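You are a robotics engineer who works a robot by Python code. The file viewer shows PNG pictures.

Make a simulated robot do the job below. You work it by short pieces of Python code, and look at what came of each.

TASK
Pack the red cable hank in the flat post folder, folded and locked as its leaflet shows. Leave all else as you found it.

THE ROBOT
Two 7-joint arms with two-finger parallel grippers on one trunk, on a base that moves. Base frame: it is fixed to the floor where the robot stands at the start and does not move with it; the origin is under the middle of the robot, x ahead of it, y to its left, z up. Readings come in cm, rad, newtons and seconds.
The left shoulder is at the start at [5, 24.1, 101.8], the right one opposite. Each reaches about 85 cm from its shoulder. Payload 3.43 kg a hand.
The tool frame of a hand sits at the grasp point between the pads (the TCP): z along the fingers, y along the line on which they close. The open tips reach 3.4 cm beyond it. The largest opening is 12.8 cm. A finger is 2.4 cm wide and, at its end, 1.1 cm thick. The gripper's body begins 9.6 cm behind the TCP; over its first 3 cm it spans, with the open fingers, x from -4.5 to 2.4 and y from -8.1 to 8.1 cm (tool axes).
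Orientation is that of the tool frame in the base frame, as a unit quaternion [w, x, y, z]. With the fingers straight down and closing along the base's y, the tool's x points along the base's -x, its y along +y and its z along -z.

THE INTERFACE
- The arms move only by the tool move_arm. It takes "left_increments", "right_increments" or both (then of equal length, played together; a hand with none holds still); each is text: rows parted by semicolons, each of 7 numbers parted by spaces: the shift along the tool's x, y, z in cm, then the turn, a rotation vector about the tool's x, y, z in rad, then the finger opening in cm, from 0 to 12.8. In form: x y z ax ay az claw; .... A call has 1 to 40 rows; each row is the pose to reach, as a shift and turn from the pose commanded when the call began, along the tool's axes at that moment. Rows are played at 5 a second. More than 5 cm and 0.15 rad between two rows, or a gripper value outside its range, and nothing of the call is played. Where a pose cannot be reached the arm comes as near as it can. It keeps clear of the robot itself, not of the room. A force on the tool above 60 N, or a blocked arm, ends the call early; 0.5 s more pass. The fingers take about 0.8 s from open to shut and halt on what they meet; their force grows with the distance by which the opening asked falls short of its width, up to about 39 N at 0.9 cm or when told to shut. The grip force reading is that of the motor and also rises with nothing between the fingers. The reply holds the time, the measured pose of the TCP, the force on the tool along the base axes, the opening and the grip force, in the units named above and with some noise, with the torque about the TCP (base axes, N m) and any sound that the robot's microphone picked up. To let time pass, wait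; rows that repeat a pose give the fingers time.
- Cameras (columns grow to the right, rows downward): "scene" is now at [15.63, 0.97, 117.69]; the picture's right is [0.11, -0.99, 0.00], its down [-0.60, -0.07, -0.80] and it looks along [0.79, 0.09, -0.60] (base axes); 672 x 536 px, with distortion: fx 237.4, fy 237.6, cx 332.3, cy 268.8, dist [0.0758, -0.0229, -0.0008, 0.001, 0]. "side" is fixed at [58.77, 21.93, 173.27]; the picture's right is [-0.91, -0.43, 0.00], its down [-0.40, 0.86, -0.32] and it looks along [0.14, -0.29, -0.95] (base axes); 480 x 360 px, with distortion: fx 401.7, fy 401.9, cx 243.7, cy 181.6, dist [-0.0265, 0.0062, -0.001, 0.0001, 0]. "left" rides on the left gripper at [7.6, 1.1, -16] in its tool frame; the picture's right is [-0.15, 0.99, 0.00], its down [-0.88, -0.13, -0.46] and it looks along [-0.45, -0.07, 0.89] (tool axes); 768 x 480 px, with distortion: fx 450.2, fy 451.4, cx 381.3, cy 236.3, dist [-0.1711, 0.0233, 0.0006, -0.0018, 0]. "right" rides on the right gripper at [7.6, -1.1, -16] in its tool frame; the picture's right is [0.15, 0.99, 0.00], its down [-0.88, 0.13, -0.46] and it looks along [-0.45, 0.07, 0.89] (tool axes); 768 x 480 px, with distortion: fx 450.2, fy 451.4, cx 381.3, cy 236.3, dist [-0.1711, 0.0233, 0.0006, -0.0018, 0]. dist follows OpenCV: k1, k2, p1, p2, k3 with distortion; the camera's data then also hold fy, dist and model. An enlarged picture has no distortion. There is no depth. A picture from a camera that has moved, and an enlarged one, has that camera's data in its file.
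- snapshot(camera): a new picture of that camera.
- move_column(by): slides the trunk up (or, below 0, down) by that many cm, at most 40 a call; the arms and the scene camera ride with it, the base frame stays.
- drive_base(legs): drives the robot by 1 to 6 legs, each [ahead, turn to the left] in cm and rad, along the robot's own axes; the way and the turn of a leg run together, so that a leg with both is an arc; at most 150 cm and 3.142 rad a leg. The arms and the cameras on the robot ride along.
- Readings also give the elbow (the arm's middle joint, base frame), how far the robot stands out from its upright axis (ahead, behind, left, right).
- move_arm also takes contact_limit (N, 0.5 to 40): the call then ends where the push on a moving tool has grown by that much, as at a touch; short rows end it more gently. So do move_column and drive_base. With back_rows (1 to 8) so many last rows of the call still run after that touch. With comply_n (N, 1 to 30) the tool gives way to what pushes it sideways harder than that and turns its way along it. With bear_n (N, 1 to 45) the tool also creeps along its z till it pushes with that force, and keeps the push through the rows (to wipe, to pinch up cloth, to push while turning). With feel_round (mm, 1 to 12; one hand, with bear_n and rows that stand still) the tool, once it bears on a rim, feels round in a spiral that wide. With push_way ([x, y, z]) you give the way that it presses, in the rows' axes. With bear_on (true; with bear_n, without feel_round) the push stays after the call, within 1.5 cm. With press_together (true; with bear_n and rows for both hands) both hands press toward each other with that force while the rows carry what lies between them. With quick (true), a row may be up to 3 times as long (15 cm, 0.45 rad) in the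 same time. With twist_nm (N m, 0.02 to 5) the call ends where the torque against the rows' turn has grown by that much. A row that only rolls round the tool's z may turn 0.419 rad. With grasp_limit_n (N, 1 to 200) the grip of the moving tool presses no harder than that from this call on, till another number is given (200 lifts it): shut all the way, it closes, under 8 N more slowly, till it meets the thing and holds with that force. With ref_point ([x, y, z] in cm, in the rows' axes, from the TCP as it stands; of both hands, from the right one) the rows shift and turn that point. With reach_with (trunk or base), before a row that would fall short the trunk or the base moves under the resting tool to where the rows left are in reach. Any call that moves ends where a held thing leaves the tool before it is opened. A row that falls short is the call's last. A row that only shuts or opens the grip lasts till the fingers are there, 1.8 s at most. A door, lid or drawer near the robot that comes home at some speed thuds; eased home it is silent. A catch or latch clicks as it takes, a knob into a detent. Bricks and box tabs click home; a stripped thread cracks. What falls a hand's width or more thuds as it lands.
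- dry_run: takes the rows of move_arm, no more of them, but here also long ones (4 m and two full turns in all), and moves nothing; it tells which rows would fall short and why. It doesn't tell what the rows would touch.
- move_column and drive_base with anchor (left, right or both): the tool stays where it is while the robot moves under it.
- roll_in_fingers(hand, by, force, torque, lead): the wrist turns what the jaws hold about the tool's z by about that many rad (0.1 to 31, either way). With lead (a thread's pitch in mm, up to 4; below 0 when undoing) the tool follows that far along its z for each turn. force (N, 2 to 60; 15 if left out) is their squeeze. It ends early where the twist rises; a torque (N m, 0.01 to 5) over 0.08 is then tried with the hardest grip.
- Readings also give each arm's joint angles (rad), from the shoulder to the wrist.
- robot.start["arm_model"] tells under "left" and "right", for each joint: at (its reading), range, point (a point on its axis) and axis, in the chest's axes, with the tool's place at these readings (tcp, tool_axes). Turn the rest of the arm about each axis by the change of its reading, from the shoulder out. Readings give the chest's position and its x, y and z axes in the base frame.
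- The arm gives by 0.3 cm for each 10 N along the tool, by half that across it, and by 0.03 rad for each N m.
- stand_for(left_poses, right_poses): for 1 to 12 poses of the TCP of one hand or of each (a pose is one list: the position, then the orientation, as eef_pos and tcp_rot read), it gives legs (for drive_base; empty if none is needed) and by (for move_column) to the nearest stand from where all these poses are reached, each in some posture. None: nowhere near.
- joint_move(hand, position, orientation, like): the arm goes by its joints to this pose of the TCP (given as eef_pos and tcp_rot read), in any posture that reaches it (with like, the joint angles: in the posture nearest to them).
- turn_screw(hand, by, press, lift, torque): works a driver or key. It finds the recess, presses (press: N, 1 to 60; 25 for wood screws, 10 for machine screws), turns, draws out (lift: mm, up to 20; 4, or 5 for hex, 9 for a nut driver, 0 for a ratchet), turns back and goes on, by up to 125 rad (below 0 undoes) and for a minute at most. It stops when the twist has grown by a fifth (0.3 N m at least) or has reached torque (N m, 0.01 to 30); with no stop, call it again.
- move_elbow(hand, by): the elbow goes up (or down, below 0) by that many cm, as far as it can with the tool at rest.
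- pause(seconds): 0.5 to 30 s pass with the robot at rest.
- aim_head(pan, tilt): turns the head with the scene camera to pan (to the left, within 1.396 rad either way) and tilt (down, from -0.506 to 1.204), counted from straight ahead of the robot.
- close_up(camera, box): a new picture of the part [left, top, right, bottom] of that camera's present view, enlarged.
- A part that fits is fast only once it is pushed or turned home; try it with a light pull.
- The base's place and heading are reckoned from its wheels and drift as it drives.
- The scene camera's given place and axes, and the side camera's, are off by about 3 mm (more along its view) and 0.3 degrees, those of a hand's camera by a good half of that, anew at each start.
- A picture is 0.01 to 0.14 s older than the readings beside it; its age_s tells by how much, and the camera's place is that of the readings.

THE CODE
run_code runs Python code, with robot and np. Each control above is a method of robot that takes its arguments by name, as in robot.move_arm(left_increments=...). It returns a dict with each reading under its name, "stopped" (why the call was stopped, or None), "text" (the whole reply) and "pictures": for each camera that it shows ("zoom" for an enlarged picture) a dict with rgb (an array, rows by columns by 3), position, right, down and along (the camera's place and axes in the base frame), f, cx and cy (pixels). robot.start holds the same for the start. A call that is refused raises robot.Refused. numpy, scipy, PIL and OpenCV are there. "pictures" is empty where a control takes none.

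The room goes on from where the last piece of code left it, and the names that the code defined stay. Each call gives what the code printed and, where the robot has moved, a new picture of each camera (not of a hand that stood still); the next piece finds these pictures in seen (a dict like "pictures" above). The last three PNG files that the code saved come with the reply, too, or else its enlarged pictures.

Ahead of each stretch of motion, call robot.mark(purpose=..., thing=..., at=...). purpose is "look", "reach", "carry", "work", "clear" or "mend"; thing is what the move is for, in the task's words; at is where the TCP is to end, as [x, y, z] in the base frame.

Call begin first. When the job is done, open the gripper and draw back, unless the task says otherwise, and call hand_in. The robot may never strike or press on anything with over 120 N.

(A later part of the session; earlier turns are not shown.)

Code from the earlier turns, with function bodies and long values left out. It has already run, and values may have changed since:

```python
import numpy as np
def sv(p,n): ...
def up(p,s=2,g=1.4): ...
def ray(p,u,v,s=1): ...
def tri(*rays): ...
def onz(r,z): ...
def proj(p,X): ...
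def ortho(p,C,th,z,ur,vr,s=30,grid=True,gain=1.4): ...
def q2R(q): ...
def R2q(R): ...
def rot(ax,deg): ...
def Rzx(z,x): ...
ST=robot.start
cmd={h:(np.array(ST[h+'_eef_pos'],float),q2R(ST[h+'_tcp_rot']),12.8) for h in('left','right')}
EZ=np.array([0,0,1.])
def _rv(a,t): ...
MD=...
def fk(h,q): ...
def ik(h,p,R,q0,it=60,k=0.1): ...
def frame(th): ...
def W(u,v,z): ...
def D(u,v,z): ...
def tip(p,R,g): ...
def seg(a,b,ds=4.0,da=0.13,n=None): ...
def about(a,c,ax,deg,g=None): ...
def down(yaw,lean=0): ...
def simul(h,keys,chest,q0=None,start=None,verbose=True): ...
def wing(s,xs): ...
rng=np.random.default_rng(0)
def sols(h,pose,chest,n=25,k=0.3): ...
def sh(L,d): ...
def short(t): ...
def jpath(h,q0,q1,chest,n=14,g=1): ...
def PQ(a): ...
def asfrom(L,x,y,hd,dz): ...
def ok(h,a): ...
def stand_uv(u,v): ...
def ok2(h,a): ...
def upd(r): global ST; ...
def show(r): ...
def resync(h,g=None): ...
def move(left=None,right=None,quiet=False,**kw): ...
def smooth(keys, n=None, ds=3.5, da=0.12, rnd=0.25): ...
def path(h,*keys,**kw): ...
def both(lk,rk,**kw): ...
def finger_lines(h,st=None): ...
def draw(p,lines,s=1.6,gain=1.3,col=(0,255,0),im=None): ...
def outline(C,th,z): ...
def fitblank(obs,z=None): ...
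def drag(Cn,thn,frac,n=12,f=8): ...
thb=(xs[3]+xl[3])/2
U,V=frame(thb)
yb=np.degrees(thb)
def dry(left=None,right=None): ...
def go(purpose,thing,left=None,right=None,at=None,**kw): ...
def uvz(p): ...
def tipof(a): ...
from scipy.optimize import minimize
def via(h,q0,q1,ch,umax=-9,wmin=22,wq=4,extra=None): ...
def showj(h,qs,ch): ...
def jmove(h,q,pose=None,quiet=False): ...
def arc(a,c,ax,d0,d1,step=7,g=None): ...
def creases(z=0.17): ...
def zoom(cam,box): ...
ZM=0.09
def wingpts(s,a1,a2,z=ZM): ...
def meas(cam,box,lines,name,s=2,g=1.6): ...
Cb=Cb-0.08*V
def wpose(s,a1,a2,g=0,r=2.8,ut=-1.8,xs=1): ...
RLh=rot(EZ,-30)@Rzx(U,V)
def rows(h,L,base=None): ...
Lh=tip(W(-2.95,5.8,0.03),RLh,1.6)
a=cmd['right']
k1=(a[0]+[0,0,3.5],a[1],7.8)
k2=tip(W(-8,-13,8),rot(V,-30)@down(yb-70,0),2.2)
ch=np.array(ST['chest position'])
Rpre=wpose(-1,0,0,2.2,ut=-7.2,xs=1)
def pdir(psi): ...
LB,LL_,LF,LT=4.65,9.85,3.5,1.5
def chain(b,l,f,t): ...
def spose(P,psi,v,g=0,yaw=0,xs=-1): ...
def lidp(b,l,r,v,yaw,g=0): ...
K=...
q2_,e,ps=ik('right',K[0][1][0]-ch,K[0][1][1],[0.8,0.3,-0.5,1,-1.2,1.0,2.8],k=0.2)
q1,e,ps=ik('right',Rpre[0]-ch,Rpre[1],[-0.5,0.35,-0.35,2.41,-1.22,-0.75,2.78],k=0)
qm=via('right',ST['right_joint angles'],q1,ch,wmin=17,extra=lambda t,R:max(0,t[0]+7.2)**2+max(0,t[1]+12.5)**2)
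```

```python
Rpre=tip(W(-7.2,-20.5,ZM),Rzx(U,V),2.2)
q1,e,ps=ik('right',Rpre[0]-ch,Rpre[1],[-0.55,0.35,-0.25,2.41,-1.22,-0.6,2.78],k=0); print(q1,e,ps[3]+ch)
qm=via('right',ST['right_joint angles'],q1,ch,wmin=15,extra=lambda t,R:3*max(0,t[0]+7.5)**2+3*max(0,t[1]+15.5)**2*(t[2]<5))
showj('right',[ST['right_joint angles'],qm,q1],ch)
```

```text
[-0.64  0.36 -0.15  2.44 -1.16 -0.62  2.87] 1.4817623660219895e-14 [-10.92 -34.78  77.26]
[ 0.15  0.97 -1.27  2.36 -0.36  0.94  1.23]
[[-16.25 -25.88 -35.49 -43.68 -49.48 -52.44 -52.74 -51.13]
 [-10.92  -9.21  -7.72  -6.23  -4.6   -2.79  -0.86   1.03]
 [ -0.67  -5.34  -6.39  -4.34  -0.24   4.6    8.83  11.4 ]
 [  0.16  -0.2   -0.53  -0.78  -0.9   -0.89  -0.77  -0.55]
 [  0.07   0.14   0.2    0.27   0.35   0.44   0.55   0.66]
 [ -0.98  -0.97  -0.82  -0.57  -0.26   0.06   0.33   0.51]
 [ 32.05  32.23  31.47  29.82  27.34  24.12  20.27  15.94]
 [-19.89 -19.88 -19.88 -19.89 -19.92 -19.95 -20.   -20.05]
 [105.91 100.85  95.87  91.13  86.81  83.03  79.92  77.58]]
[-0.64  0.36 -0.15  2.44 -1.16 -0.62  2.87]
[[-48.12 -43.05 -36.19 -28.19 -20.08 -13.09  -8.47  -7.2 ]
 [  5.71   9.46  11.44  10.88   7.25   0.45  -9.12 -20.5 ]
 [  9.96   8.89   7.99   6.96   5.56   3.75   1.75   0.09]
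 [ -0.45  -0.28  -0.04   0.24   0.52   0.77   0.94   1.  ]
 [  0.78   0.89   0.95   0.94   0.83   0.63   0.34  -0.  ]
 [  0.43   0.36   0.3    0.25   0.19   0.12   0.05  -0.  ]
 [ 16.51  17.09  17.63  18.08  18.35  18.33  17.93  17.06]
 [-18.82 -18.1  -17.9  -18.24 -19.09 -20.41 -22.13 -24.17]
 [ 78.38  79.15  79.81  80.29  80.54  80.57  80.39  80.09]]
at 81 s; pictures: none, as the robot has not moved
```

```python
def via2(h,q0,q1,ch,pen,n=12,wq=4):
    q0=np.array(q0);q1=np.array(q1);m=MD[h]
    def cost(qm):
        Q=np.vstack([np.linspace(q0,qm,8),np.linspace(qm,q1,8)[1:]]);X=[];pp=0
        for q in Q:
            x,R,ps,_=fk(h,q);X.append(x);pp+=pen(uvz(x+ch+3.4*R[:,2]),R,ps)
        return np.linalg.norm(np.diff(X,axis=0),axis=1).sum()+wq*(np.sum((qm-q0)**2)+np.sum((qm-q1)**2))+pp
    best=None
    for i in range(n):
        r=minimize(cost,np.clip((q0+q1)/2+rng.normal(0,0.25,7)*(i>0),m['rg'][:,0]+0.15,m['rg'][:,1]-0.15),bounds=[(a+0.12,b-0.12) for a,b in m['rg']],method='L-BFGS-B',options=dict(maxiter=60))
        if best is None or r.fun<best.fun: best=r
    return best.x
def penR(t,R,ps):
    d=np.linalg.norm([max(0,-9.35-t[0]),max(0,-9.2-t[1]),t[2]])
    return 3*max(0,t[0]+7.2)**2+3*max(0,7-d)**2+max(0,16-ps[5][0])**2
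qm=via2('right',ST['right_joint angles'],q1,ch,penR,n=4)
showj('right',[ST['right_joint angles'],qm,q1],ch)
```

```text
[ 0.51  1.32 -0.22  2.39 -1.72  0.91  1.24]
[[ -8.99  -9.59  -9.8   -9.63  -9.17  -8.53  -7.82  -7.18]
 [-10.15  -7.92  -6.42  -5.62  -5.43  -5.72  -6.31  -7.  ]
 [  6.6    6.46   6.89   7.73   8.84  10.11  11.51  12.99]
 [  0.45   0.41   0.39   0.39   0.4    0.43   0.46   0.49]
 [  0.16   0.3    0.42   0.52   0.6    0.65   0.69   0.71]
 [ -0.88  -0.86  -0.82  -0.76  -0.7   -0.63  -0.56  -0.5 ]
 [ 31.09  31.18  31.16  31.    30.68  30.22  29.66  29.05]
 [-21.33 -22.98 -24.78 -26.63 -28.45 -30.14 -31.64 -32.88]
 [110.29 109.65 108.96 108.26 107.62 107.07 106.66 106.43]]
[-0.64  0.36 -0.15  2.44 -1.16 -0.62  2.87]
[[-10.33 -12.39 -12.72 -11.35  -8.91  -6.53  -5.56  -7.2 ]
 [ -1.67   1.42   2.15   0.64  -2.87  -7.94 -14.03 -20.5 ]
 [ 13.11  14.67  16.6   17.69  16.87  13.54   7.72   0.09]
 [  0.36   0.3    0.33   0.44   0.61   0.8    0.94   1.  ]
 [  0.87   0.95   0.94   0.86   0.7    0.49   0.25  -0.  ]
 [ -0.34  -0.12   0.09   0.27   0.36   0.34   0.22  -0.  ]
 [ 29.68  29.55  28.72  27.27  25.28  22.84  20.07  17.06]
 [-31.87 -30.8  -29.7  -28.58 -27.46 -26.34 -25.24 -24.17]
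 [102.21  98.04  94.06  90.37  87.08  84.24  81.9   80.09]]
at 81 s; pictures: none, as the robot has not moved
```

```python
def projtip(h,q,target,ch):
    q=np.array(q,float);m=MD[h]
    for i in range(80):
        x,R,ps,axs=fk(h,q);x=x+3.4*R[:,2];J=np.cross(axs,x-ps).T; Wt=np.diag([1,1,1,1,0.5,0.15,0])
        dq=Wt@J.T@np.linalg.solve(J@Wt@J.T+1*np.eye(3),target-ch-x); q=np.clip(q+dq*min(1,0.08/(abs(dq).max()+1e-9)),m['rg'][:,0]+0.1,m['rg'][:,1]-0.1)
    return q
q0=np.array(ST['right_joint angles'])
qa=projtip('right',q0*0.66+q1*0.34,W(-8,-20,6),ch); qb=projtip('right',(qa+q1)/2,W(-8,-21,3),ch)
showj('right',[q0,qa,qb,q1],ch)
```

```text
[ 1.09  1.71 -0.91  2.35 -1.52  0.97  0.72]
[[ -8.72  -9.14  -9.34  -9.34  -9.15  -8.84  -8.44  -8.  ]
 [-12.93 -13.06 -13.52 -14.3  -15.4  -16.77 -18.33 -20.  ]
 [  6.1    5.15   4.6    4.38   4.44   4.74   5.26   6.  ]
 [  0.44   0.4    0.37   0.36   0.37   0.4    0.43   0.47]
 [  0.1    0.19   0.27   0.33   0.38   0.41   0.43   0.43]
 [ -0.89  -0.9   -0.89  -0.87  -0.85  -0.82  -0.8   -0.77]
 [ 31.38  31.55  31.45  31.08  30.47  29.66  28.71  27.7 ]
 [-22.52 -25.14 -27.73 -30.22 -32.55 -34.67 -36.54 -38.11]
 [110.17 109.4  108.62 107.9  107.32 106.91 106.74 106.82]]
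[ 0.21  2.19 -0.51  2.39 -1.33  0.22  1.79]
[[ -8.1   -8.16  -8.17  -8.15  -8.11  -8.05  -8.01  -8.  ]
 [-20.5  -20.99 -21.43 -21.75 -21.91 -21.86 -21.57 -21.  ]
 [  5.46   5.02   4.67   4.37   4.09   3.79   3.44   3.  ]
 [  0.48   0.48   0.49   0.5    0.51   0.52   0.52   0.52]
 [  0.44   0.45   0.45   0.45   0.45   0.45   0.45   0.46]
 [ -0.76  -0.75  -0.74  -0.74  -0.73  -0.73  -0.73  -0.72]
 [ 27.24  26.8   26.42  26.12  25.93  25.86  25.92  26.09]
 [-38.86 -39.45 -39.88 -40.14 -40.23 -40.15 -39.9  -39.47]
 [105.98 105.28 104.71 104.24 103.83 103.45 103.04 102.57]]
[-0.64  0.36 -0.15  2.44 -1.16 -0.62  2.87]
[[ -9.43 -10.61 -10.91 -10.13  -8.56  -6.92  -6.14  -7.2 ]
 [-13.5   -7.84  -4.47  -3.61  -5.22  -8.96 -14.3  -20.5 ]
 [  1.97   2.83   4.78   6.79   7.85   7.23   4.59   0.09]
 [  0.45   0.43   0.47   0.57   0.7    0.84   0.96   1.  ]
 [  0.67   0.81   0.86   0.82   0.7    0.51   0.27  -0.  ]
 [ -0.59  -0.4   -0.19  -0.01   0.12   0.17   0.13  -0.  ]
 [ 26.71  26.52  25.68  24.38  22.76  20.95  19.03  17.06]
 [-37.77 -35.75 -33.58 -31.39 -29.29 -27.36 -25.65 -24.17]
 [ 97.88  93.65  89.99  86.95  84.52  82.62  81.17  80.09]]
at 81 s; pictures: none, as the robot has not moved
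```

```python
Rpre=tip(W(-7.5,-21.5,1.0),rot(U,-25)@Rzx(U,V),2.2)
q1,e,ps=ik('right',Rpre[0]-ch,Rpre[1],[-0.1,1.05,-0.8,2.42,-1.15,-1.35,2.7],k=0); print(q1,e,ps[3]+ch)
qm=via2('right',ST['right_joint angles'],q1,ch,penR,n=4)
showj('right',[ST['right_joint angles'],qm,q1],ch)
```

```text
[-0.2   1.12 -0.8   2.47 -1.1  -1.37  2.85] 2.2802143408546027e-14 [  3.41 -51.44  86.98]
[ 1.22  1.46 -1.04  2.39 -1.72  0.64  1.23]
[[ -8.46  -8.69  -8.76  -8.65  -8.38  -7.99  -7.53  -7.08]
 [-10.92  -9.02  -7.46  -6.27  -5.47  -5.06  -5.01  -5.26]
 [  6.62   6.37   6.67   7.44   8.6   10.06  11.76  13.63]
 [  0.47   0.44   0.43   0.42   0.43   0.44   0.47   0.49]
 [  0.14   0.27   0.39   0.49   0.58   0.65   0.71   0.75]
 [ -0.87  -0.86  -0.82  -0.76  -0.69  -0.62  -0.53  -0.45]
 [ 31.15  31.25  31.22  31.08  30.81  30.44  29.97  29.43]
 [-21.57 -23.23 -24.87 -26.48 -28.03 -29.51 -30.9  -32.17]
 [110.18 109.46 108.73 108.01 107.32 106.69 106.14 105.67]]
[-0.2   1.12 -0.8   2.47 -1.1  -1.37  2.85]
[[-10.28 -12.31 -12.61 -11.21  -8.81  -6.54  -5.73  -7.5 ]
 [ -0.59   2.03   2.53   0.95  -2.56  -7.72 -14.19 -21.5 ]
 [ 13.83  15.19  16.75  17.44  16.32  12.97   7.57   1.  ]
 [  0.37   0.31   0.34   0.46   0.63   0.81   0.95   1.  ]
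 [  0.88   0.94   0.93   0.86   0.71   0.51   0.27  -0.  ]
 [ -0.3   -0.11   0.09   0.24   0.32   0.29   0.18  -0.  ]
 [ 29.76  29.46  28.54  27.03  25.01  22.53  19.68  16.54]
 [-31.12 -30.11 -29.14 -28.22 -27.35 -26.53 -25.78 -25.07]
 [101.86  98.06  94.38  90.93  87.79  85.05  82.78  81.  ]]
at 81 s; pictures: none, as the robot has not moved
```

```python
for tg,tt in(((-6,-27,2),0.5),((-3,-30,1),0.55),((-4,-28,-1),0.6)):
    qa=projtip('right',q0*(1-tt)+q1*tt,W(*tg),ch)
    print(tg); showj('right',[q0,qa,q1],ch)
```

```text
(-6, -27, 2)
[ 0.77  2.04 -1.16  2.33 -1.43  0.17  1.24]
[[ -9.32 -10.21 -10.51 -10.19  -9.37  -8.26  -7.09  -6.  ]
 [-12.23 -11.86 -12.21 -13.47 -15.71 -18.87 -22.75 -27.  ]
 [  3.9    1.52   0.12  -0.56  -0.7   -0.36   0.51   2.  ]
 [  0.39   0.31   0.29   0.31   0.37   0.46   0.56   0.66]
 [  0.16   0.31   0.43   0.51   0.56   0.56   0.53   0.46]
 [ -0.91  -0.9   -0.86  -0.8   -0.74  -0.69  -0.64  -0.59]
 [ 31.99  32.31  31.89  30.79  29.14  27.11  24.92  22.79]
 [-23.63 -27.34 -30.97 -34.42 -37.63 -40.51 -43.01 -45.06]
 [108.41 105.81 103.29 101.06  99.3   98.15  97.69  97.92]]
[-0.2   1.12 -0.8   2.47 -1.1  -1.37  2.85]
[[ -5.72  -5.9   -6.1   -6.06  -5.8   -5.6   -5.96  -7.5 ]
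 [-20.56 -15.52 -12.22 -10.83 -11.31 -13.5  -17.04 -21.5 ]
 [  2.51   3.59   4.96   6.15   6.67   6.07   4.16   1.  ]
 [  0.65   0.65   0.68   0.73   0.81   0.9    0.97   1.  ]
 [  0.6    0.69   0.72   0.68   0.58   0.42   0.22  -0.  ]
 [ -0.46  -0.31  -0.16  -0.02   0.07   0.11   0.09  -0.  ]
 [ 23.92  24.31  24.04  23.19  21.89  20.27  18.45  16.54]
 [-42.52 -39.87 -37.18 -34.51 -31.92 -29.45 -27.16 -25.07]
 [ 94.96  92.02  89.24  86.75  84.66  82.99  81.78  81.  ]]
(-3, -30, 1)
[ 0.64  2.01 -1.14  2.23 -1.41  0.    1.4 ]
[[ -9.29 -10.01  -9.94  -9.07  -7.63  -5.96  -4.36  -3.  ]
 [-11.71 -10.99 -11.27 -12.79 -15.64 -19.73 -24.69 -30.  ]
 [  3.49   0.89  -0.65  -1.47  -1.77  -1.57  -0.71   1.  ]
 [  0.37   0.29   0.27   0.31   0.39   0.5    0.62   0.73]
 [  0.18   0.34   0.47   0.56   0.59   0.58   0.52   0.43]
 [ -0.91  -0.9   -0.84  -0.77  -0.7   -0.65  -0.59  -0.54]
 [ 32.41  33.06  32.84  31.82  30.14  28.02  25.72  23.53]
 [-23.68 -27.54 -31.39 -35.14 -38.7  -41.97 -44.88 -47.33]
 [108.08 105.05 102.07  99.39  97.26  95.85  95.27  95.52]]
[-0.2   1.12 -0.8   2.47 -1.1  -1.37  2.85]
[[ -2.93  -3.36  -3.92  -4.37  -4.7   -5.1   -5.89  -7.5 ]
 [-23.63 -18.63 -15.27 -13.63 -13.66 -15.19 -17.93 -21.5 ]
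 [  1.21   2.     3.11   4.17   4.76   4.53   3.28   1.  ]
 [  0.72   0.73   0.75   0.8    0.86   0.92   0.98   1.  ]
 [  0.55   0.63   0.64   0.61   0.51   0.37   0.2   -0.  ]
 [ -0.42  -0.28  -0.15  -0.03   0.06   0.09   0.07  -0.  ]
 [ 24.39  24.52  24.03  23.03  21.66  20.04  18.3   16.54]
 [-44.39 -41.35 -38.3  -35.3  -32.43 -29.74 -27.27 -25.07]
 [ 92.47  89.6   87.04  84.89  83.21  82.01  81.29  81.  ]]
(-4, -28, -1)
[ 0.49  1.98 -1.13  2.25 -1.37 -0.16  1.56]
[[ -9.79 -10.99 -11.24 -10.49  -9.01  -7.22  -5.48  -4.  ]
 [-11.05  -9.74  -9.52 -10.7  -13.39 -17.47 -22.55 -28.  ]
 [  2.92   0.04  -1.6   -2.47  -2.89  -2.91  -2.36  -1.  ]
 [  0.35   0.26   0.23   0.27   0.36   0.48   0.61   0.73]
 [  0.2    0.37   0.52   0.61   0.65   0.63   0.57   0.47]
 [ -0.91  -0.89  -0.82  -0.74  -0.67  -0.6   -0.55  -0.5 ]
 [ 32.45  33.05  32.72  31.54  29.68  27.4   24.99  22.75]
 [-23.55 -27.26 -30.96 -34.55 -37.95 -41.08 -43.87 -46.23]
 [107.6  104.09 100.64  97.56  95.08  93.38  92.54  92.54]]
[-0.2   1.12 -0.8   2.47 -1.1  -1.37  2.85]
[[ -3.99  -4.26  -4.59  -4.86  -5.1   -5.45  -6.15  -7.5 ]
 [-22.66 -18.57 -15.89 -14.65 -14.78 -16.14 -18.47 -21.5 ]
 [ -0.44   0.58   1.81   2.91   3.58   3.57   2.71   1.  ]
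 [  0.73   0.75   0.78   0.83   0.88   0.94   0.98   1.  ]
 [  0.56   0.61   0.61   0.56   0.47   0.34   0.18  -0.  ]
 [ -0.38  -0.25  -0.13  -0.03   0.04   0.07   0.06  -0.  ]
 [ 23.22  23.15  22.63  21.74  20.6   19.29  17.92  16.54]
 [-43.41 -40.52 -37.62 -34.79 -32.07 -29.52 -27.17 -25.07]
 [ 89.87  87.46  85.39  83.71  82.44  81.58  81.11  81.  ]]
at 81 s; pictures: none, as the robot has not moved
```

```python
def clear(qs):
    o=[]
    for a,b in zip(qs,qs[1:]):
        for x in jpath('right',a,b,ch,12):
            t=tipof(x); o.append(min(np.linalg.norm([max(0,-9.35-t[0]),max(0,-9.2-t[1]),t[2]]),np.linalg.norm([max(0,-4.5-t[0]),max(0,-18-t[1]),t[2]])))
    return min(o)
qa=projtip('right',q0*0.52+q1*0.48,W(-8,-27,8),ch)
showj('right',[q0,qa,q1],ch); print(clear([q0,qa,q1]))
if clear([q0,qa,q1])>4.5:
    robot.mark(purpose='reach',thing='right side wall of the post folder',at=[float(x) for x in wpose(-1,0,0)[0]])
    jmove('right',qa); print(clear([np.array(ST['right_joint angles']),q1]))
    if clear([np.array(ST['right_joint angles']),q1])>4: jmove('right',q1,Rpre)
```

```text
[ 0.92  2.19 -1.1   2.41 -1.28  0.29  1.17]
[[ -9.53 -10.61 -11.11 -10.98 -10.34  -9.39  -8.35  -7.39]
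 [-12.9  -13.04 -13.73 -15.16 -17.41 -20.43 -24.05 -27.95]
 [  4.56   2.84   2.16   2.26   2.96   4.18   5.91   8.21]
 [  0.39   0.32   0.3    0.33   0.4    0.5    0.6    0.7 ]
 [  0.15   0.3    0.41   0.5    0.54   0.54   0.5    0.43]
 [ -0.91  -0.9   -0.86  -0.8   -0.74  -0.68  -0.62  -0.57]
 [ 31.55  31.41  30.56  29.08  27.12  24.86  22.53  20.34]
 [-24.04 -28.07 -31.88 -35.36 -38.43 -41.   -43.   -44.39]
 [109.04 107.12 105.33 103.86 102.87 102.48 102.72 103.57]]
[-0.2   1.12 -0.8   2.47 -1.1  -1.37  2.85]
[[ -6.29  -5.97  -5.92  -5.78  -5.45  -5.22  -5.66  -7.5 ]
 [-21.57 -16.31 -12.65 -10.89 -11.11 -13.18 -16.81 -21.5 ]
 [  8.03   8.26   8.77   9.19   9.     7.69   5.     1.  ]
 [  0.68   0.67   0.68   0.72   0.8    0.89   0.97   1.  ]
 [  0.57   0.67   0.71   0.69   0.6    0.44   0.24  -0.  ]
 [ -0.46  -0.32  -0.17  -0.03   0.08   0.12   0.09  -0.  ]
 [ 22.48  23.73  24.11  23.68  22.55  20.88  18.82  16.54]
 [-42.31 -40.01 -37.56 -35.01 -32.43 -29.87 -27.41 -25.07]
 [100.34  96.84  93.31  89.96  86.96  84.43  82.43  81.  ]]
4.1163695790049895
at 81 s; pictures: none, as the robot has not moved
```

```python
qa1=projtip('right',q0*0.66+q1*0.34,W(-8.5,-21,7),ch)
qa2=projtip('right',qa1*0.5+q1*0.5,W(-8.5,-25,4),ch)
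showj('right',[q0,qa1,qa2,q1],ch); print(clear([q0,qa1,qa2,q1]))
if clear([q0,qa1,qa2,q1])>4:
    robot.mark(purpose='reach',thing='right side wall of the post folder',at=[float(x) for x in wpose(-1,0,0)[0]])
    jmove('right',qa1)
    if clear([np.array(ST['right_joint angles']),qa2])>4:
        jmove('right',qa2); print(clear([np.array(ST['right_joint angles']),q1]))
        if clear([np.array(ST['right_joint angles']),q1])>3.5: jmove('right',q1,Rpre)
```

```text
[ 1.24  1.9  -1.17  2.41 -1.46  0.7   0.72]
[[ -8.89  -9.51  -9.9  -10.01  -9.87  -9.53  -9.04  -8.5 ]
 [-13.07 -13.23 -13.63 -14.36 -15.46 -16.96 -18.82 -21.  ]
 [  5.73   4.58   3.99   3.88   4.18   4.83   5.77   7.  ]
 [  0.43   0.39   0.36   0.36   0.39   0.43   0.49   0.55]
 [  0.11   0.22   0.31   0.39   0.45   0.49   0.51   0.51]
 [ -0.89  -0.9   -0.88  -0.85  -0.8   -0.76  -0.71  -0.66]
 [ 31.29  31.25  30.82  30.04  28.93  27.56  25.98  24.27]
 [-23.02 -26.07 -29.01 -31.79 -34.37 -36.71 -38.77 -40.51]
 [109.86 108.77 107.69 106.7  105.86 105.23 104.86 104.78]]
[ 0.47  2.18 -1.16  2.41 -1.59 -0.35  1.78]
[[ -7.98  -7.57  -7.28  -7.12  -7.09  -7.18  -7.39  -7.72]
 [-21.38 -21.91 -22.56 -23.3  -24.07 -24.85 -25.58 -26.24]
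 [  6.27   5.62   5.07   4.61   4.27   4.05   3.96   4.  ]
 [  0.58   0.61   0.63   0.66   0.69   0.71   0.73   0.75]
 [  0.52   0.53   0.53   0.52   0.52   0.52   0.51   0.51]
 [ -0.63  -0.6   -0.57  -0.54  -0.51  -0.48  -0.45  -0.42]
 [ 23.93  23.45  22.86  22.15  21.37  20.52  19.63  18.71]
 [-41.11 -41.69 -42.24 -42.78 -43.28 -43.76 -44.22 -44.65]
 [103.19 101.71 100.34  99.09  97.97  96.98  96.13  95.42]]
[-0.2   1.12 -0.8   2.47 -1.1  -1.37  2.85]
[[ -7.54  -7.48  -7.32  -6.99  -6.59  -6.33  -6.51  -7.5 ]
 [-21.29 -17.62 -15.36 -14.49 -14.91 -16.4  -18.71 -21.5 ]
 [  4.47   5.33   6.25   6.88   6.86   5.93   3.96   1.  ]
 [  0.73   0.74   0.76   0.81   0.87   0.93   0.98   1.  ]
 [  0.61   0.65   0.64   0.59   0.48   0.34   0.18  -0.  ]
 [ -0.3   -0.17  -0.05   0.05   0.11   0.13   0.09  -0.  ]
 [ 19.79  20.32  20.38  20.05  19.4   18.55  17.57  16.54]
 [-42.48 -40.09 -37.55 -34.95 -32.33 -29.78 -27.34 -25.07]
 [ 92.63  90.    87.61  85.54  83.84  82.52  81.58  81.  ]]
4.130555218218893
t 83.3 stopped None chest [0.02, 0.09, 101.54]
left tip uvz [-2.78  5.78  0.18] z [ 0.86 -0.5   0.  ] x [0.5  0.86 0.  ] F [-0.21 -1.28  2.8 ] T [ 0.02 -0.09 -0.03] w 0.18 gf 23.7 q [ 1.12  0.62 -1.8   1.93 -0.9  -0.73  0.46]
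right tip uvz [ -8.63 -20.98   7.1 ] z [ 0.55  0.51 -0.66] x [ 0.8  -0.12  0.58] F [-0.32 -0.38 -0.7 ] T [0. 0. 0.] w 2.24 gf 0.1 q [ 1.19  1.91 -1.13  2.41 -1.44  0.68  0.71]
t 85.2 stopped None chest [-0.03, 0.05, 101.75]
left tip uvz [-2.77  5.79  0.19] z [ 0.87 -0.5   0.01] x [0.5  0.87 0.  ] F [-0.24  0.15  2.7 ] T [ 0.01 -0.1   0.02] w 0.18 gf 23.8 q [ 1.12  0.62 -1.8   1.93 -0.9  -0.73  0.46]
right tip uvz [ -7.74 -26.14   3.86] z [ 0.75  0.51 -0.42] x [ 0.47 -0.86 -0.2 ] F [-0.22 -0.36  0.6 ] T [ 0.01  0.01 -0.03] w 2.24 gf 0.1 q [ 0.49  2.17 -1.17  2.42 -1.56 -0.34  1.75]
4.087766919889432
t 87.8 stopped None chest [-0.03, 0.05, 101.71]
left tip uvz [-2.79  5.79  0.19] z [ 0.87 -0.5   0.01] x [0.5  0.87 0.  ] F [0.13 0.34 3.5 ] T [ 0.01 -0.06 -0.03] w 0.18 gf 23.5 q [ 1.12  0.62 -1.8   1.93 -0.9  -0.73  0.46]
right tip uvz [ -7.57 -21.52   1.09] z [ 1. -0.  0.] x [ 0.    0.91 -0.42] F [-0.77  0.23  0.8 ] T [ 0.01 -0.02  0.04] w 2.24 gf 0.1 q [-0.19  1.12 -0.81  2.48 -1.1  -1.39  2.86]
at 88 s; pictures: scene, right, side
```

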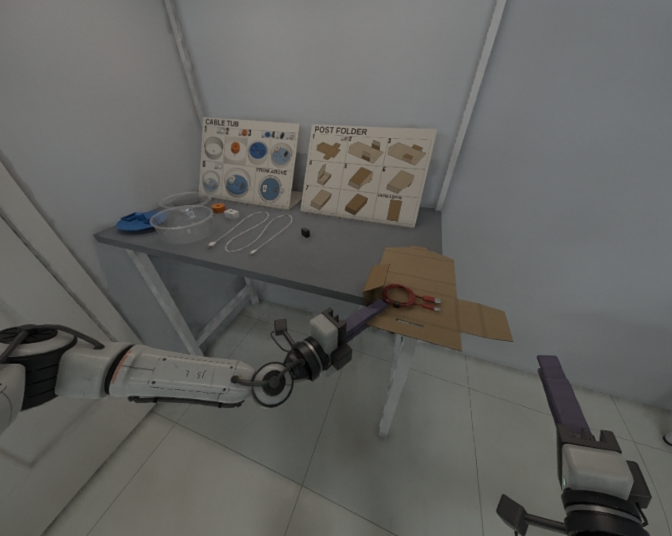

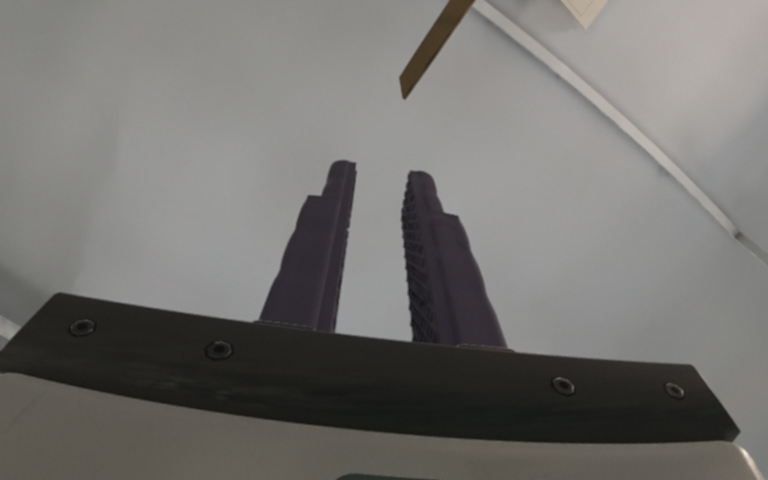

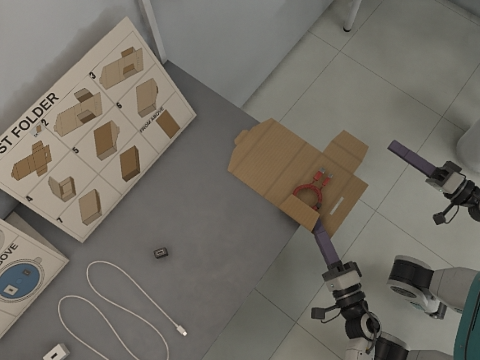

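```python
Z=meas('scene',[340,230,540,370],[outline(Cb,thb,80.17)],'a.png')
ZR=meas('right',[250,0,600,220],[outline(Cb,thb,80.17)]+finger_lines('right'),'b.png',1.6)
def rolled(a,d): return (a[0],rot(U,d)@a[1],a[2])
for ro in (0,10,18):
    K=[rolled(wpose(-1,0,0,2.4,ut=-5.5),-ro),rolled(wpose(-1,0,0,2.4),-ro)]+[wpose(-1,a,0) for a in(ro,50,100,152,100,76)]+[wpose(-1,72,70),wpose(-1,68,140)]
    print(ro,short(dry(right=K)['text']))
```

```text
0 every row is in reach
10 every row is in reach
18 every row is in reach
at 88 s; pictures: scene, side, a.png, b.png
```

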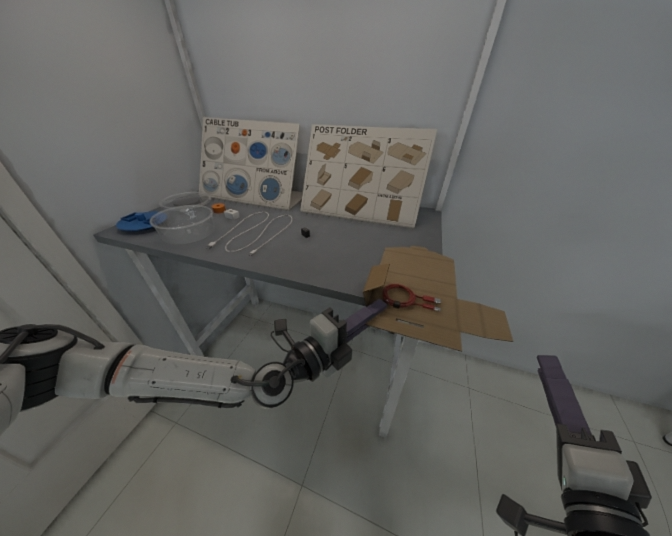

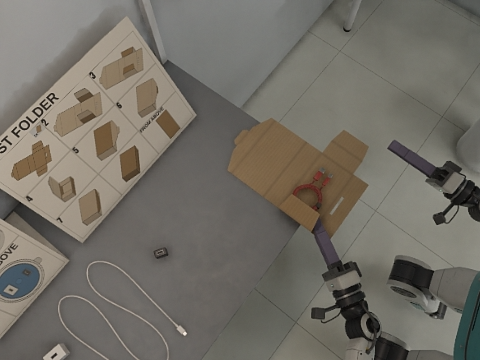

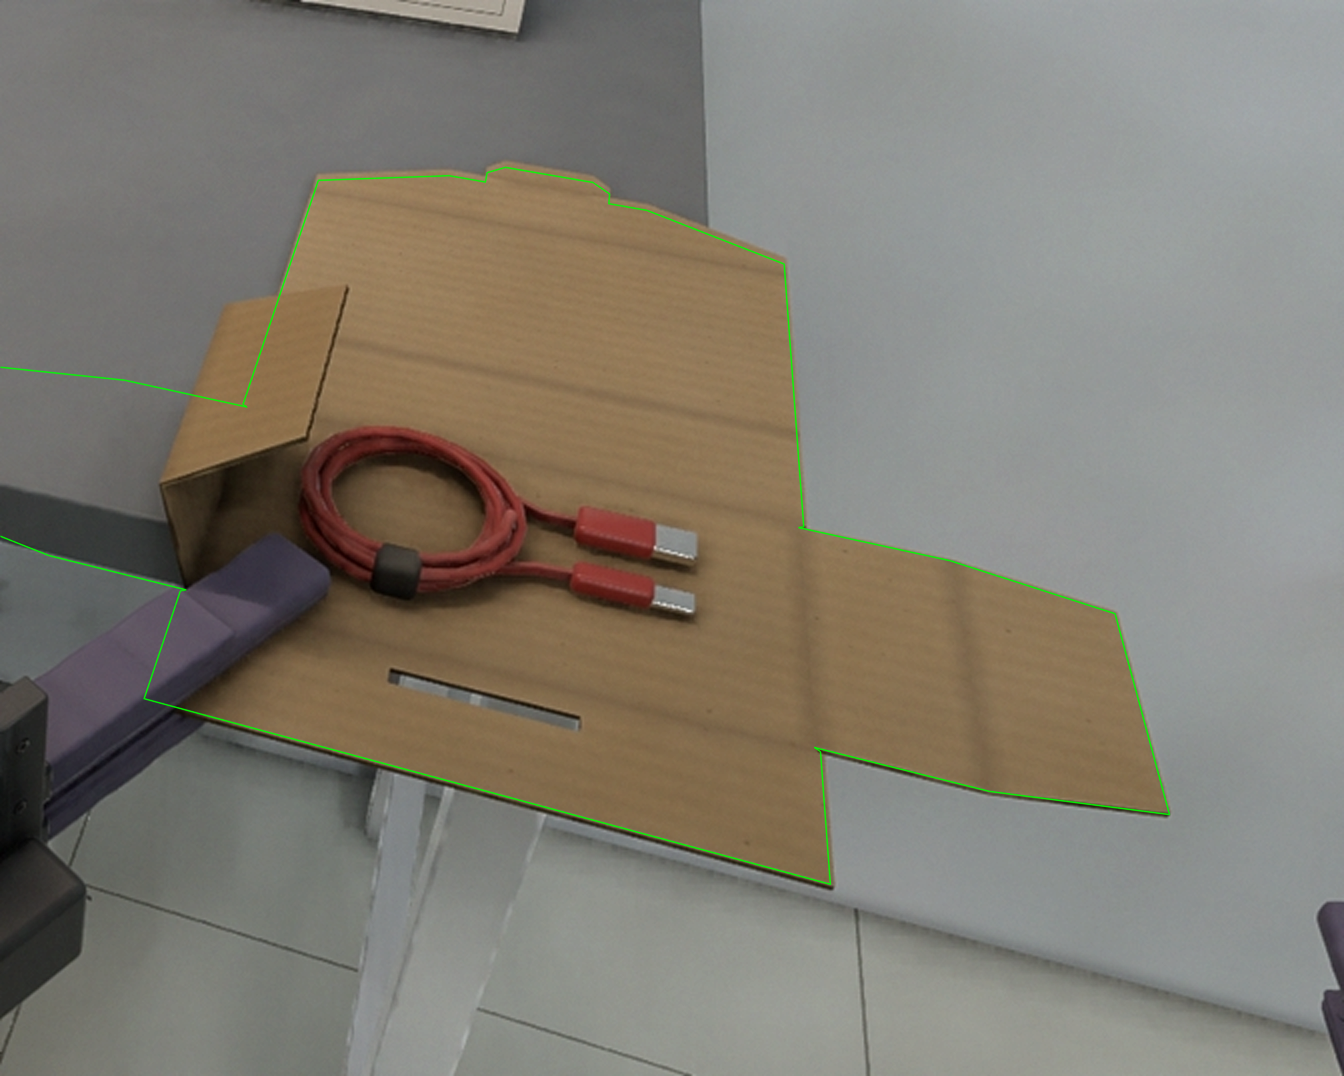

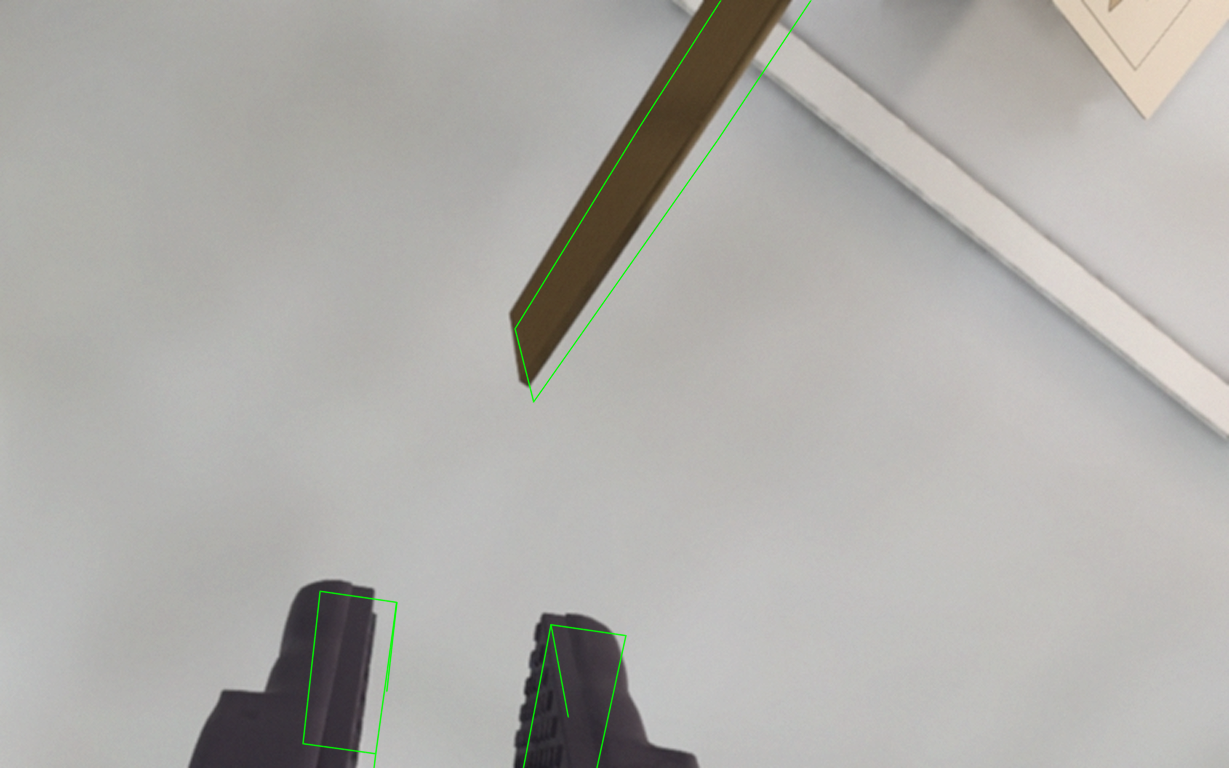

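```python
L=path('right',wpose(-1,0,0,2.2,ut=-5.8),wpose(-1,0,0,1.6),ds=2.5)+[wpose(-1,0,0)]*2
go('reach','right side wall of the post folder',right=L,grasp_limit_n=5)
L=[wpose(-1,a,0) for a in np.linspace(0,153,21)[1:]]+[wpose(-1,153,0)]*2
go('work','right side wall of the post folder',right=L)
Z=meas('scene',[340,230,540,370],[outline(Cb,thb,80.17)]+wingpts(-1,153,0),'a.png')
```

```text
t 90.7 stopped None chest [-0.04, 0.02, 101.72]
left tip uvz [-2.79  5.78  0.19] z [ 0.86 -0.5   0.  ] x [0.5  0.86 0.  ] F [0.58 0.14 3.4 ] T [ 0.02 -0.09  0.08] w 0.18 gf 24.1 q [ 1.12  0.62 -1.8   1.93 -0.9  -0.73  0.46]
right tip uvz [ -1.73 -16.31   0.05] z [1. 0. 0.] x [-0.  1.  0.] F [0.07 0.12 0.  ] T [-0.01 -0.06 -0.06] w 0.13 gf 15.4 q [-0.2   0.64 -0.52  2.3  -1.03 -1.02  2.93]
   left_mean force : [-0.52, 0.45, 3.67]
   right_mean force : [-0.13, 0.33, 0.14]
   right joints allow a turn about the tool's z of : [0.698, -6.283]
t 95.2 stopped None chest [-0.06, 0.02, 101.7]
left tip uvz [-2.93  5.86  0.08] z [ 0.87 -0.5   0.  ] x [0.5  0.87 0.  ] F [1.17 0.27 4.2 ] T [ 0.07 -0.02 -0.07] w 0.18 gf 23.9 q [ 1.12  0.62 -1.8   1.93 -0.89 -0.73  0.46]
right tip uvz [-1.99 -2.52  3.52] z [1. 0. 0.] x [ 0.   -0.89 -0.45] F [-1.68 -0.29  1.1 ] T [-0.04 -0.03  0.2 ] w 0.13 gf 15.7 q [ 0.51  0.47 -1.22  2.15 -0.92 -1.61  0.21]
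   left_mean force : [1.1, 0.45, 4.17]
   right_mean force : [-1.05, -0.25, 0.61]
   right joints allow a turn about the tool's z of : [2.967, -3.665]
at 95 s; pictures: scene, right, side, a.png
```

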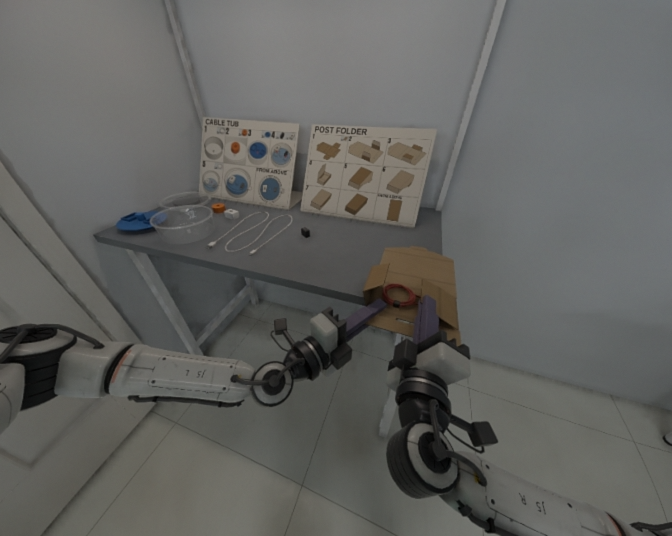

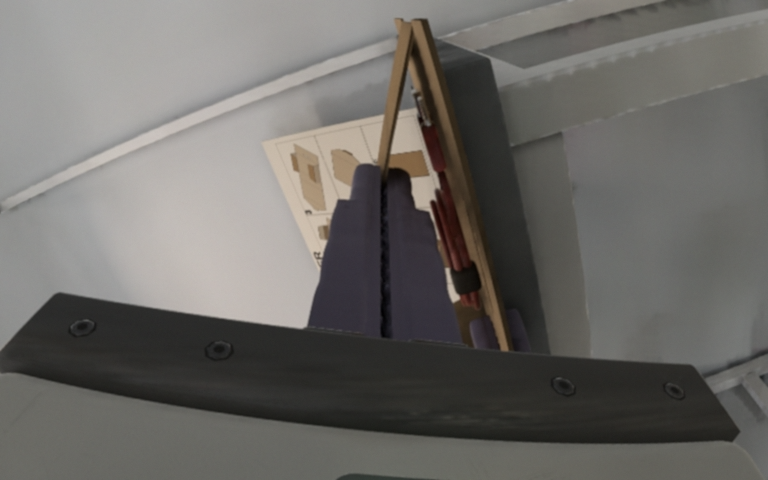

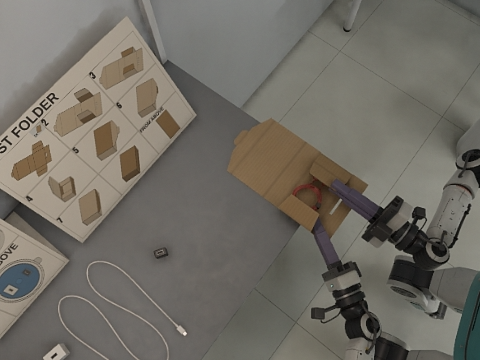

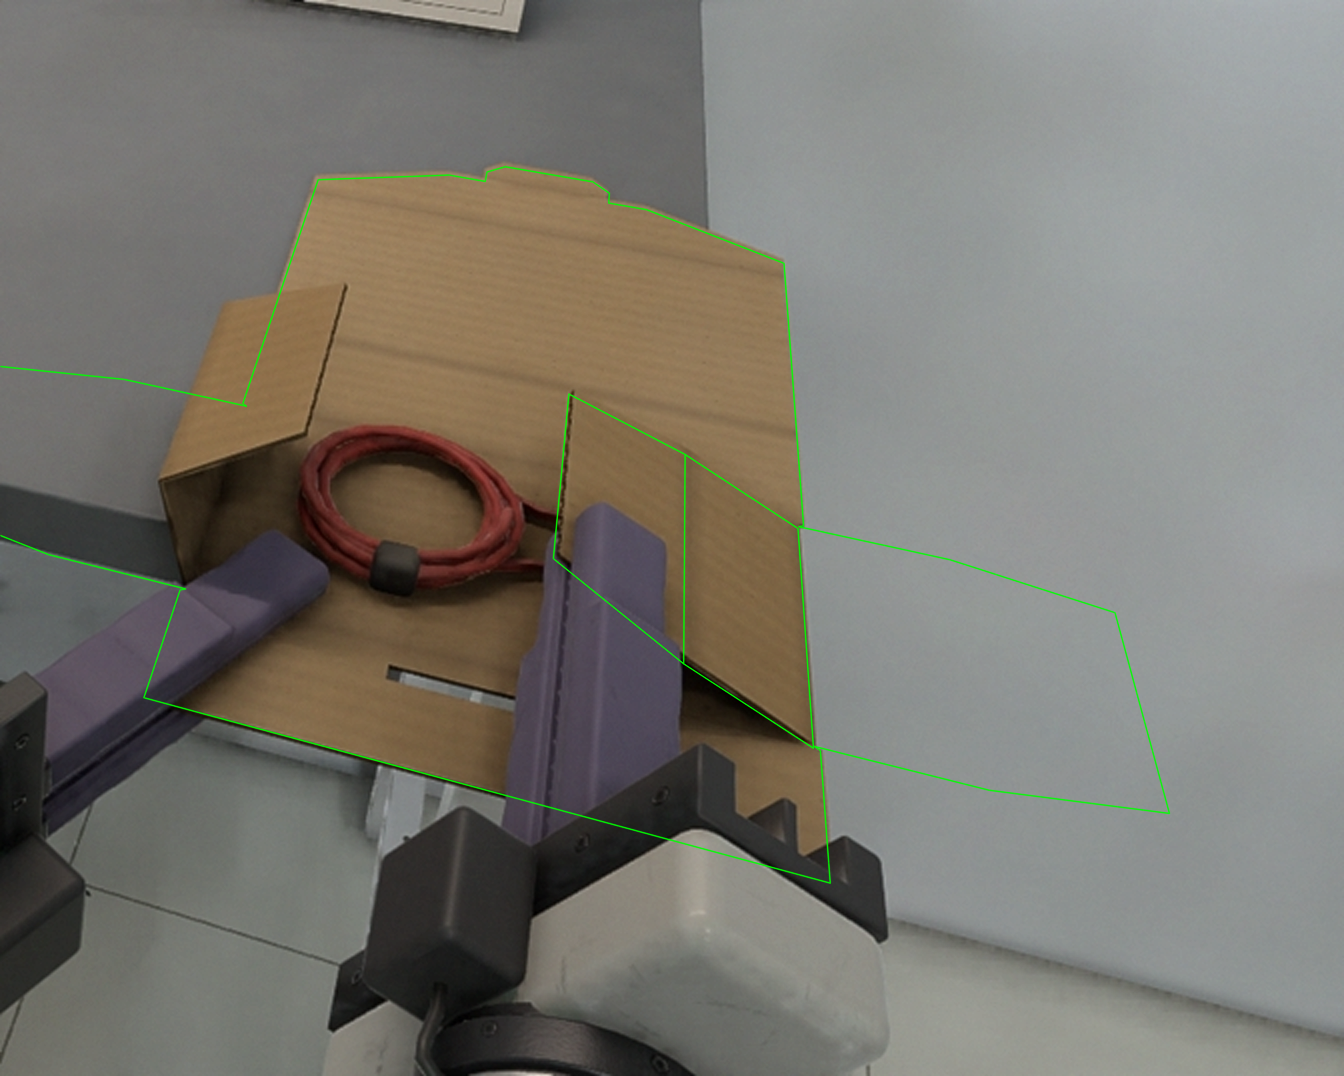

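```python
L=[wpose(-1,153-(153-68)*np.sin(t*np.pi/2),140*t**1.6) for t in np.arange(1,21)/20]+[wpose(-1,68,140)]*2
print([round(tipof(x)[2],1) for x in L])
go('work','right top flap of the post folder',right=L)
Z=meas('scene',[380,250,520,360],wingpts(-1,68,140),'b.png')
L=[wpose(-1,68+10*t,140-67*t,g) for t,g in zip(np.arange(1,9)/8,[0,0,0,0.5,0.9,1.3,1.7,2])]
a=L[-1]; L+=seg(a,(a[0]-4.0*U,a[1],2),n=3)
go('clear','right top flap of the post folder',right=L)
Z=meas('scene',[340,230,540,370],[outline(Cb,thb,80.17)]+wingpts(-1,78,73)+wingpts(1,75,73),'a.png')
```

```text
[np.float64(4.2), np.float64(4.8), np.float64(5.3), np.float64(5.7), np.float64(6.0), np.float64(6.3), np.float64(6.4), np.float64(6.5), np.float64(6.6), np.float64(6.5), np.float64(6.4), np.float64(6.2), np.float64(6.0), np.float64(5.7), np.float64(5.4), np.float64(5.0), np.float64(4.5), np.float64(4.0), np.float64(3.6), np.float64(3.1), np.float64(3.1), np.float64(3.1)]
Traceback (most recent call last):
  File "code53", line 3, in <module>
    go('work','right top flap of the post folder',right=L)
    ~~^^^^^^^^^^^^^^^^^^^^^^^^^^^^^^^^^^^^^^^^^^^^^^^^^^^^
  File "code26", line 11, in go
    return move(left,right,**kw)
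  File "code17", line 19, in move
    r=robot.move_arm(**kw); upd(r)
Refused: row 18 steps farther than a row can; nothing moved
at 95 s; pictures: scene, side
```

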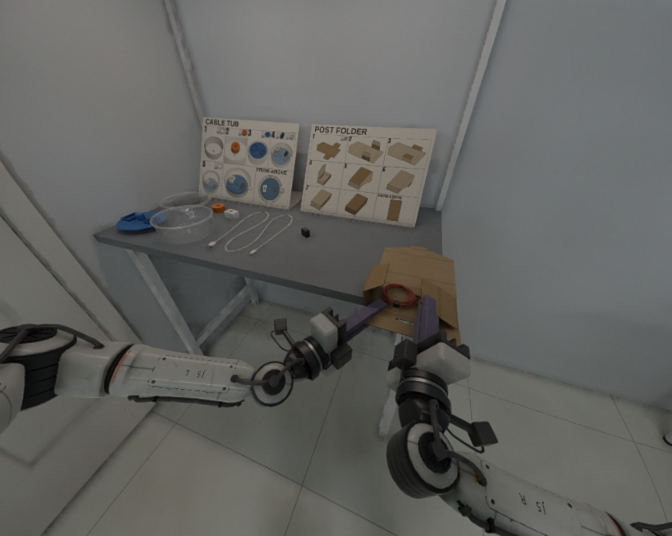

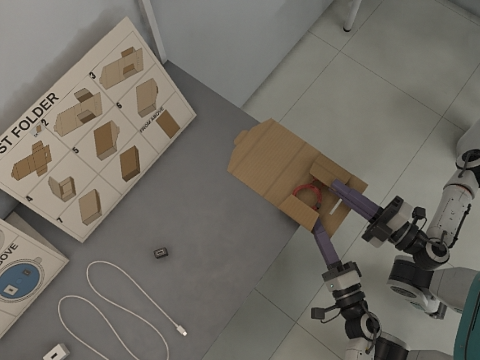

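```python
L=[wpose(-1,153-(153-68)*np.sin(t*np.pi/2),140*t**1.1) for t in np.arange(1,21)/20]+[wpose(-1,68,140)]*2
go('work','right top flap of the post folder',right=L)
Z=meas('scene',[380,250,520,360],wingpts(-1,68,140),'b.png')
L=[wpose(-1,68+10*t,140-67*t,g) for t,g in zip(np.arange(1,9)/8,[0,0,0,0.5,0.9,1.3,1.7,2])]
a=L[-1]; L+=seg(a,(a[0]-4.0*U,a[1],2),n=3)
go('clear','right top flap of the post folder',right=L)
Z=meas('scene',[340,230,540,370],[outline(Cb,thb,80.17)]+wingpts(-1,78,73)+wingpts(1,75,73),'a.png')
```

```text
t 99.7 stopped None chest [-0.02, -0.09, 101.84]
left tip uvz [-2.72  5.73  0.17] z [ 0.87 -0.5   0.01] x [ 0.5   0.87 -0.  ] F [ 0.59 -1.2   3.  ] T [-0.2  -0.02  0.12] w 0.18 gf 23.3 q [ 1.11  0.62 -1.79  1.93 -0.9  -0.74  0.47]
right tip uvz [-1.75 -8.25  3.04] z [1. 0. 0.] x [ 0.   -0.88  0.47] F [-1.6   1.58 -1.6 ] T [0.06 0.   0.1 ] w 0.13 gf 15.8 q [ 0.62  0.72 -1.37  2.26 -0.83 -1.67 -0.57]
   left_mean force : [0.41, -2.05, 3.78]
   right_mean force : [-0.45, 1.93, -1.72]
   right joints allow a turn about the tool's z of : [4.014, -2.793]
t 102.3 stopped None chest [-0.11, -0.01, 101.66]
left tip uvz [-2.8   5.78  0.16] z [ 0.87 -0.5   0.01] x [0.5  0.87 0.  ] F [0.32 0.38 2.2 ] T [ 0.03 -0.11  0.01] w 0.18 gf 23.1 q [ 1.12  0.62 -1.8   1.93 -0.9  -0.73  0.46]
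right tip uvz [-5.93 -7.51  6.23] z [ 1.  0. -0.] x [ 0.   -0.87 -0.49] F [-0.37 -0.19  0.4 ] T [0.04 0.04 0.  ] w 2.02 gf 0.1 q [ 0.44  0.62 -1.22  2.4  -0.95 -1.68  0.19]
   right joints allow a turn about the tool's z of : [3.142, -3.491]
at 102 s; pictures: scene, right, side, b.png, a.png
```

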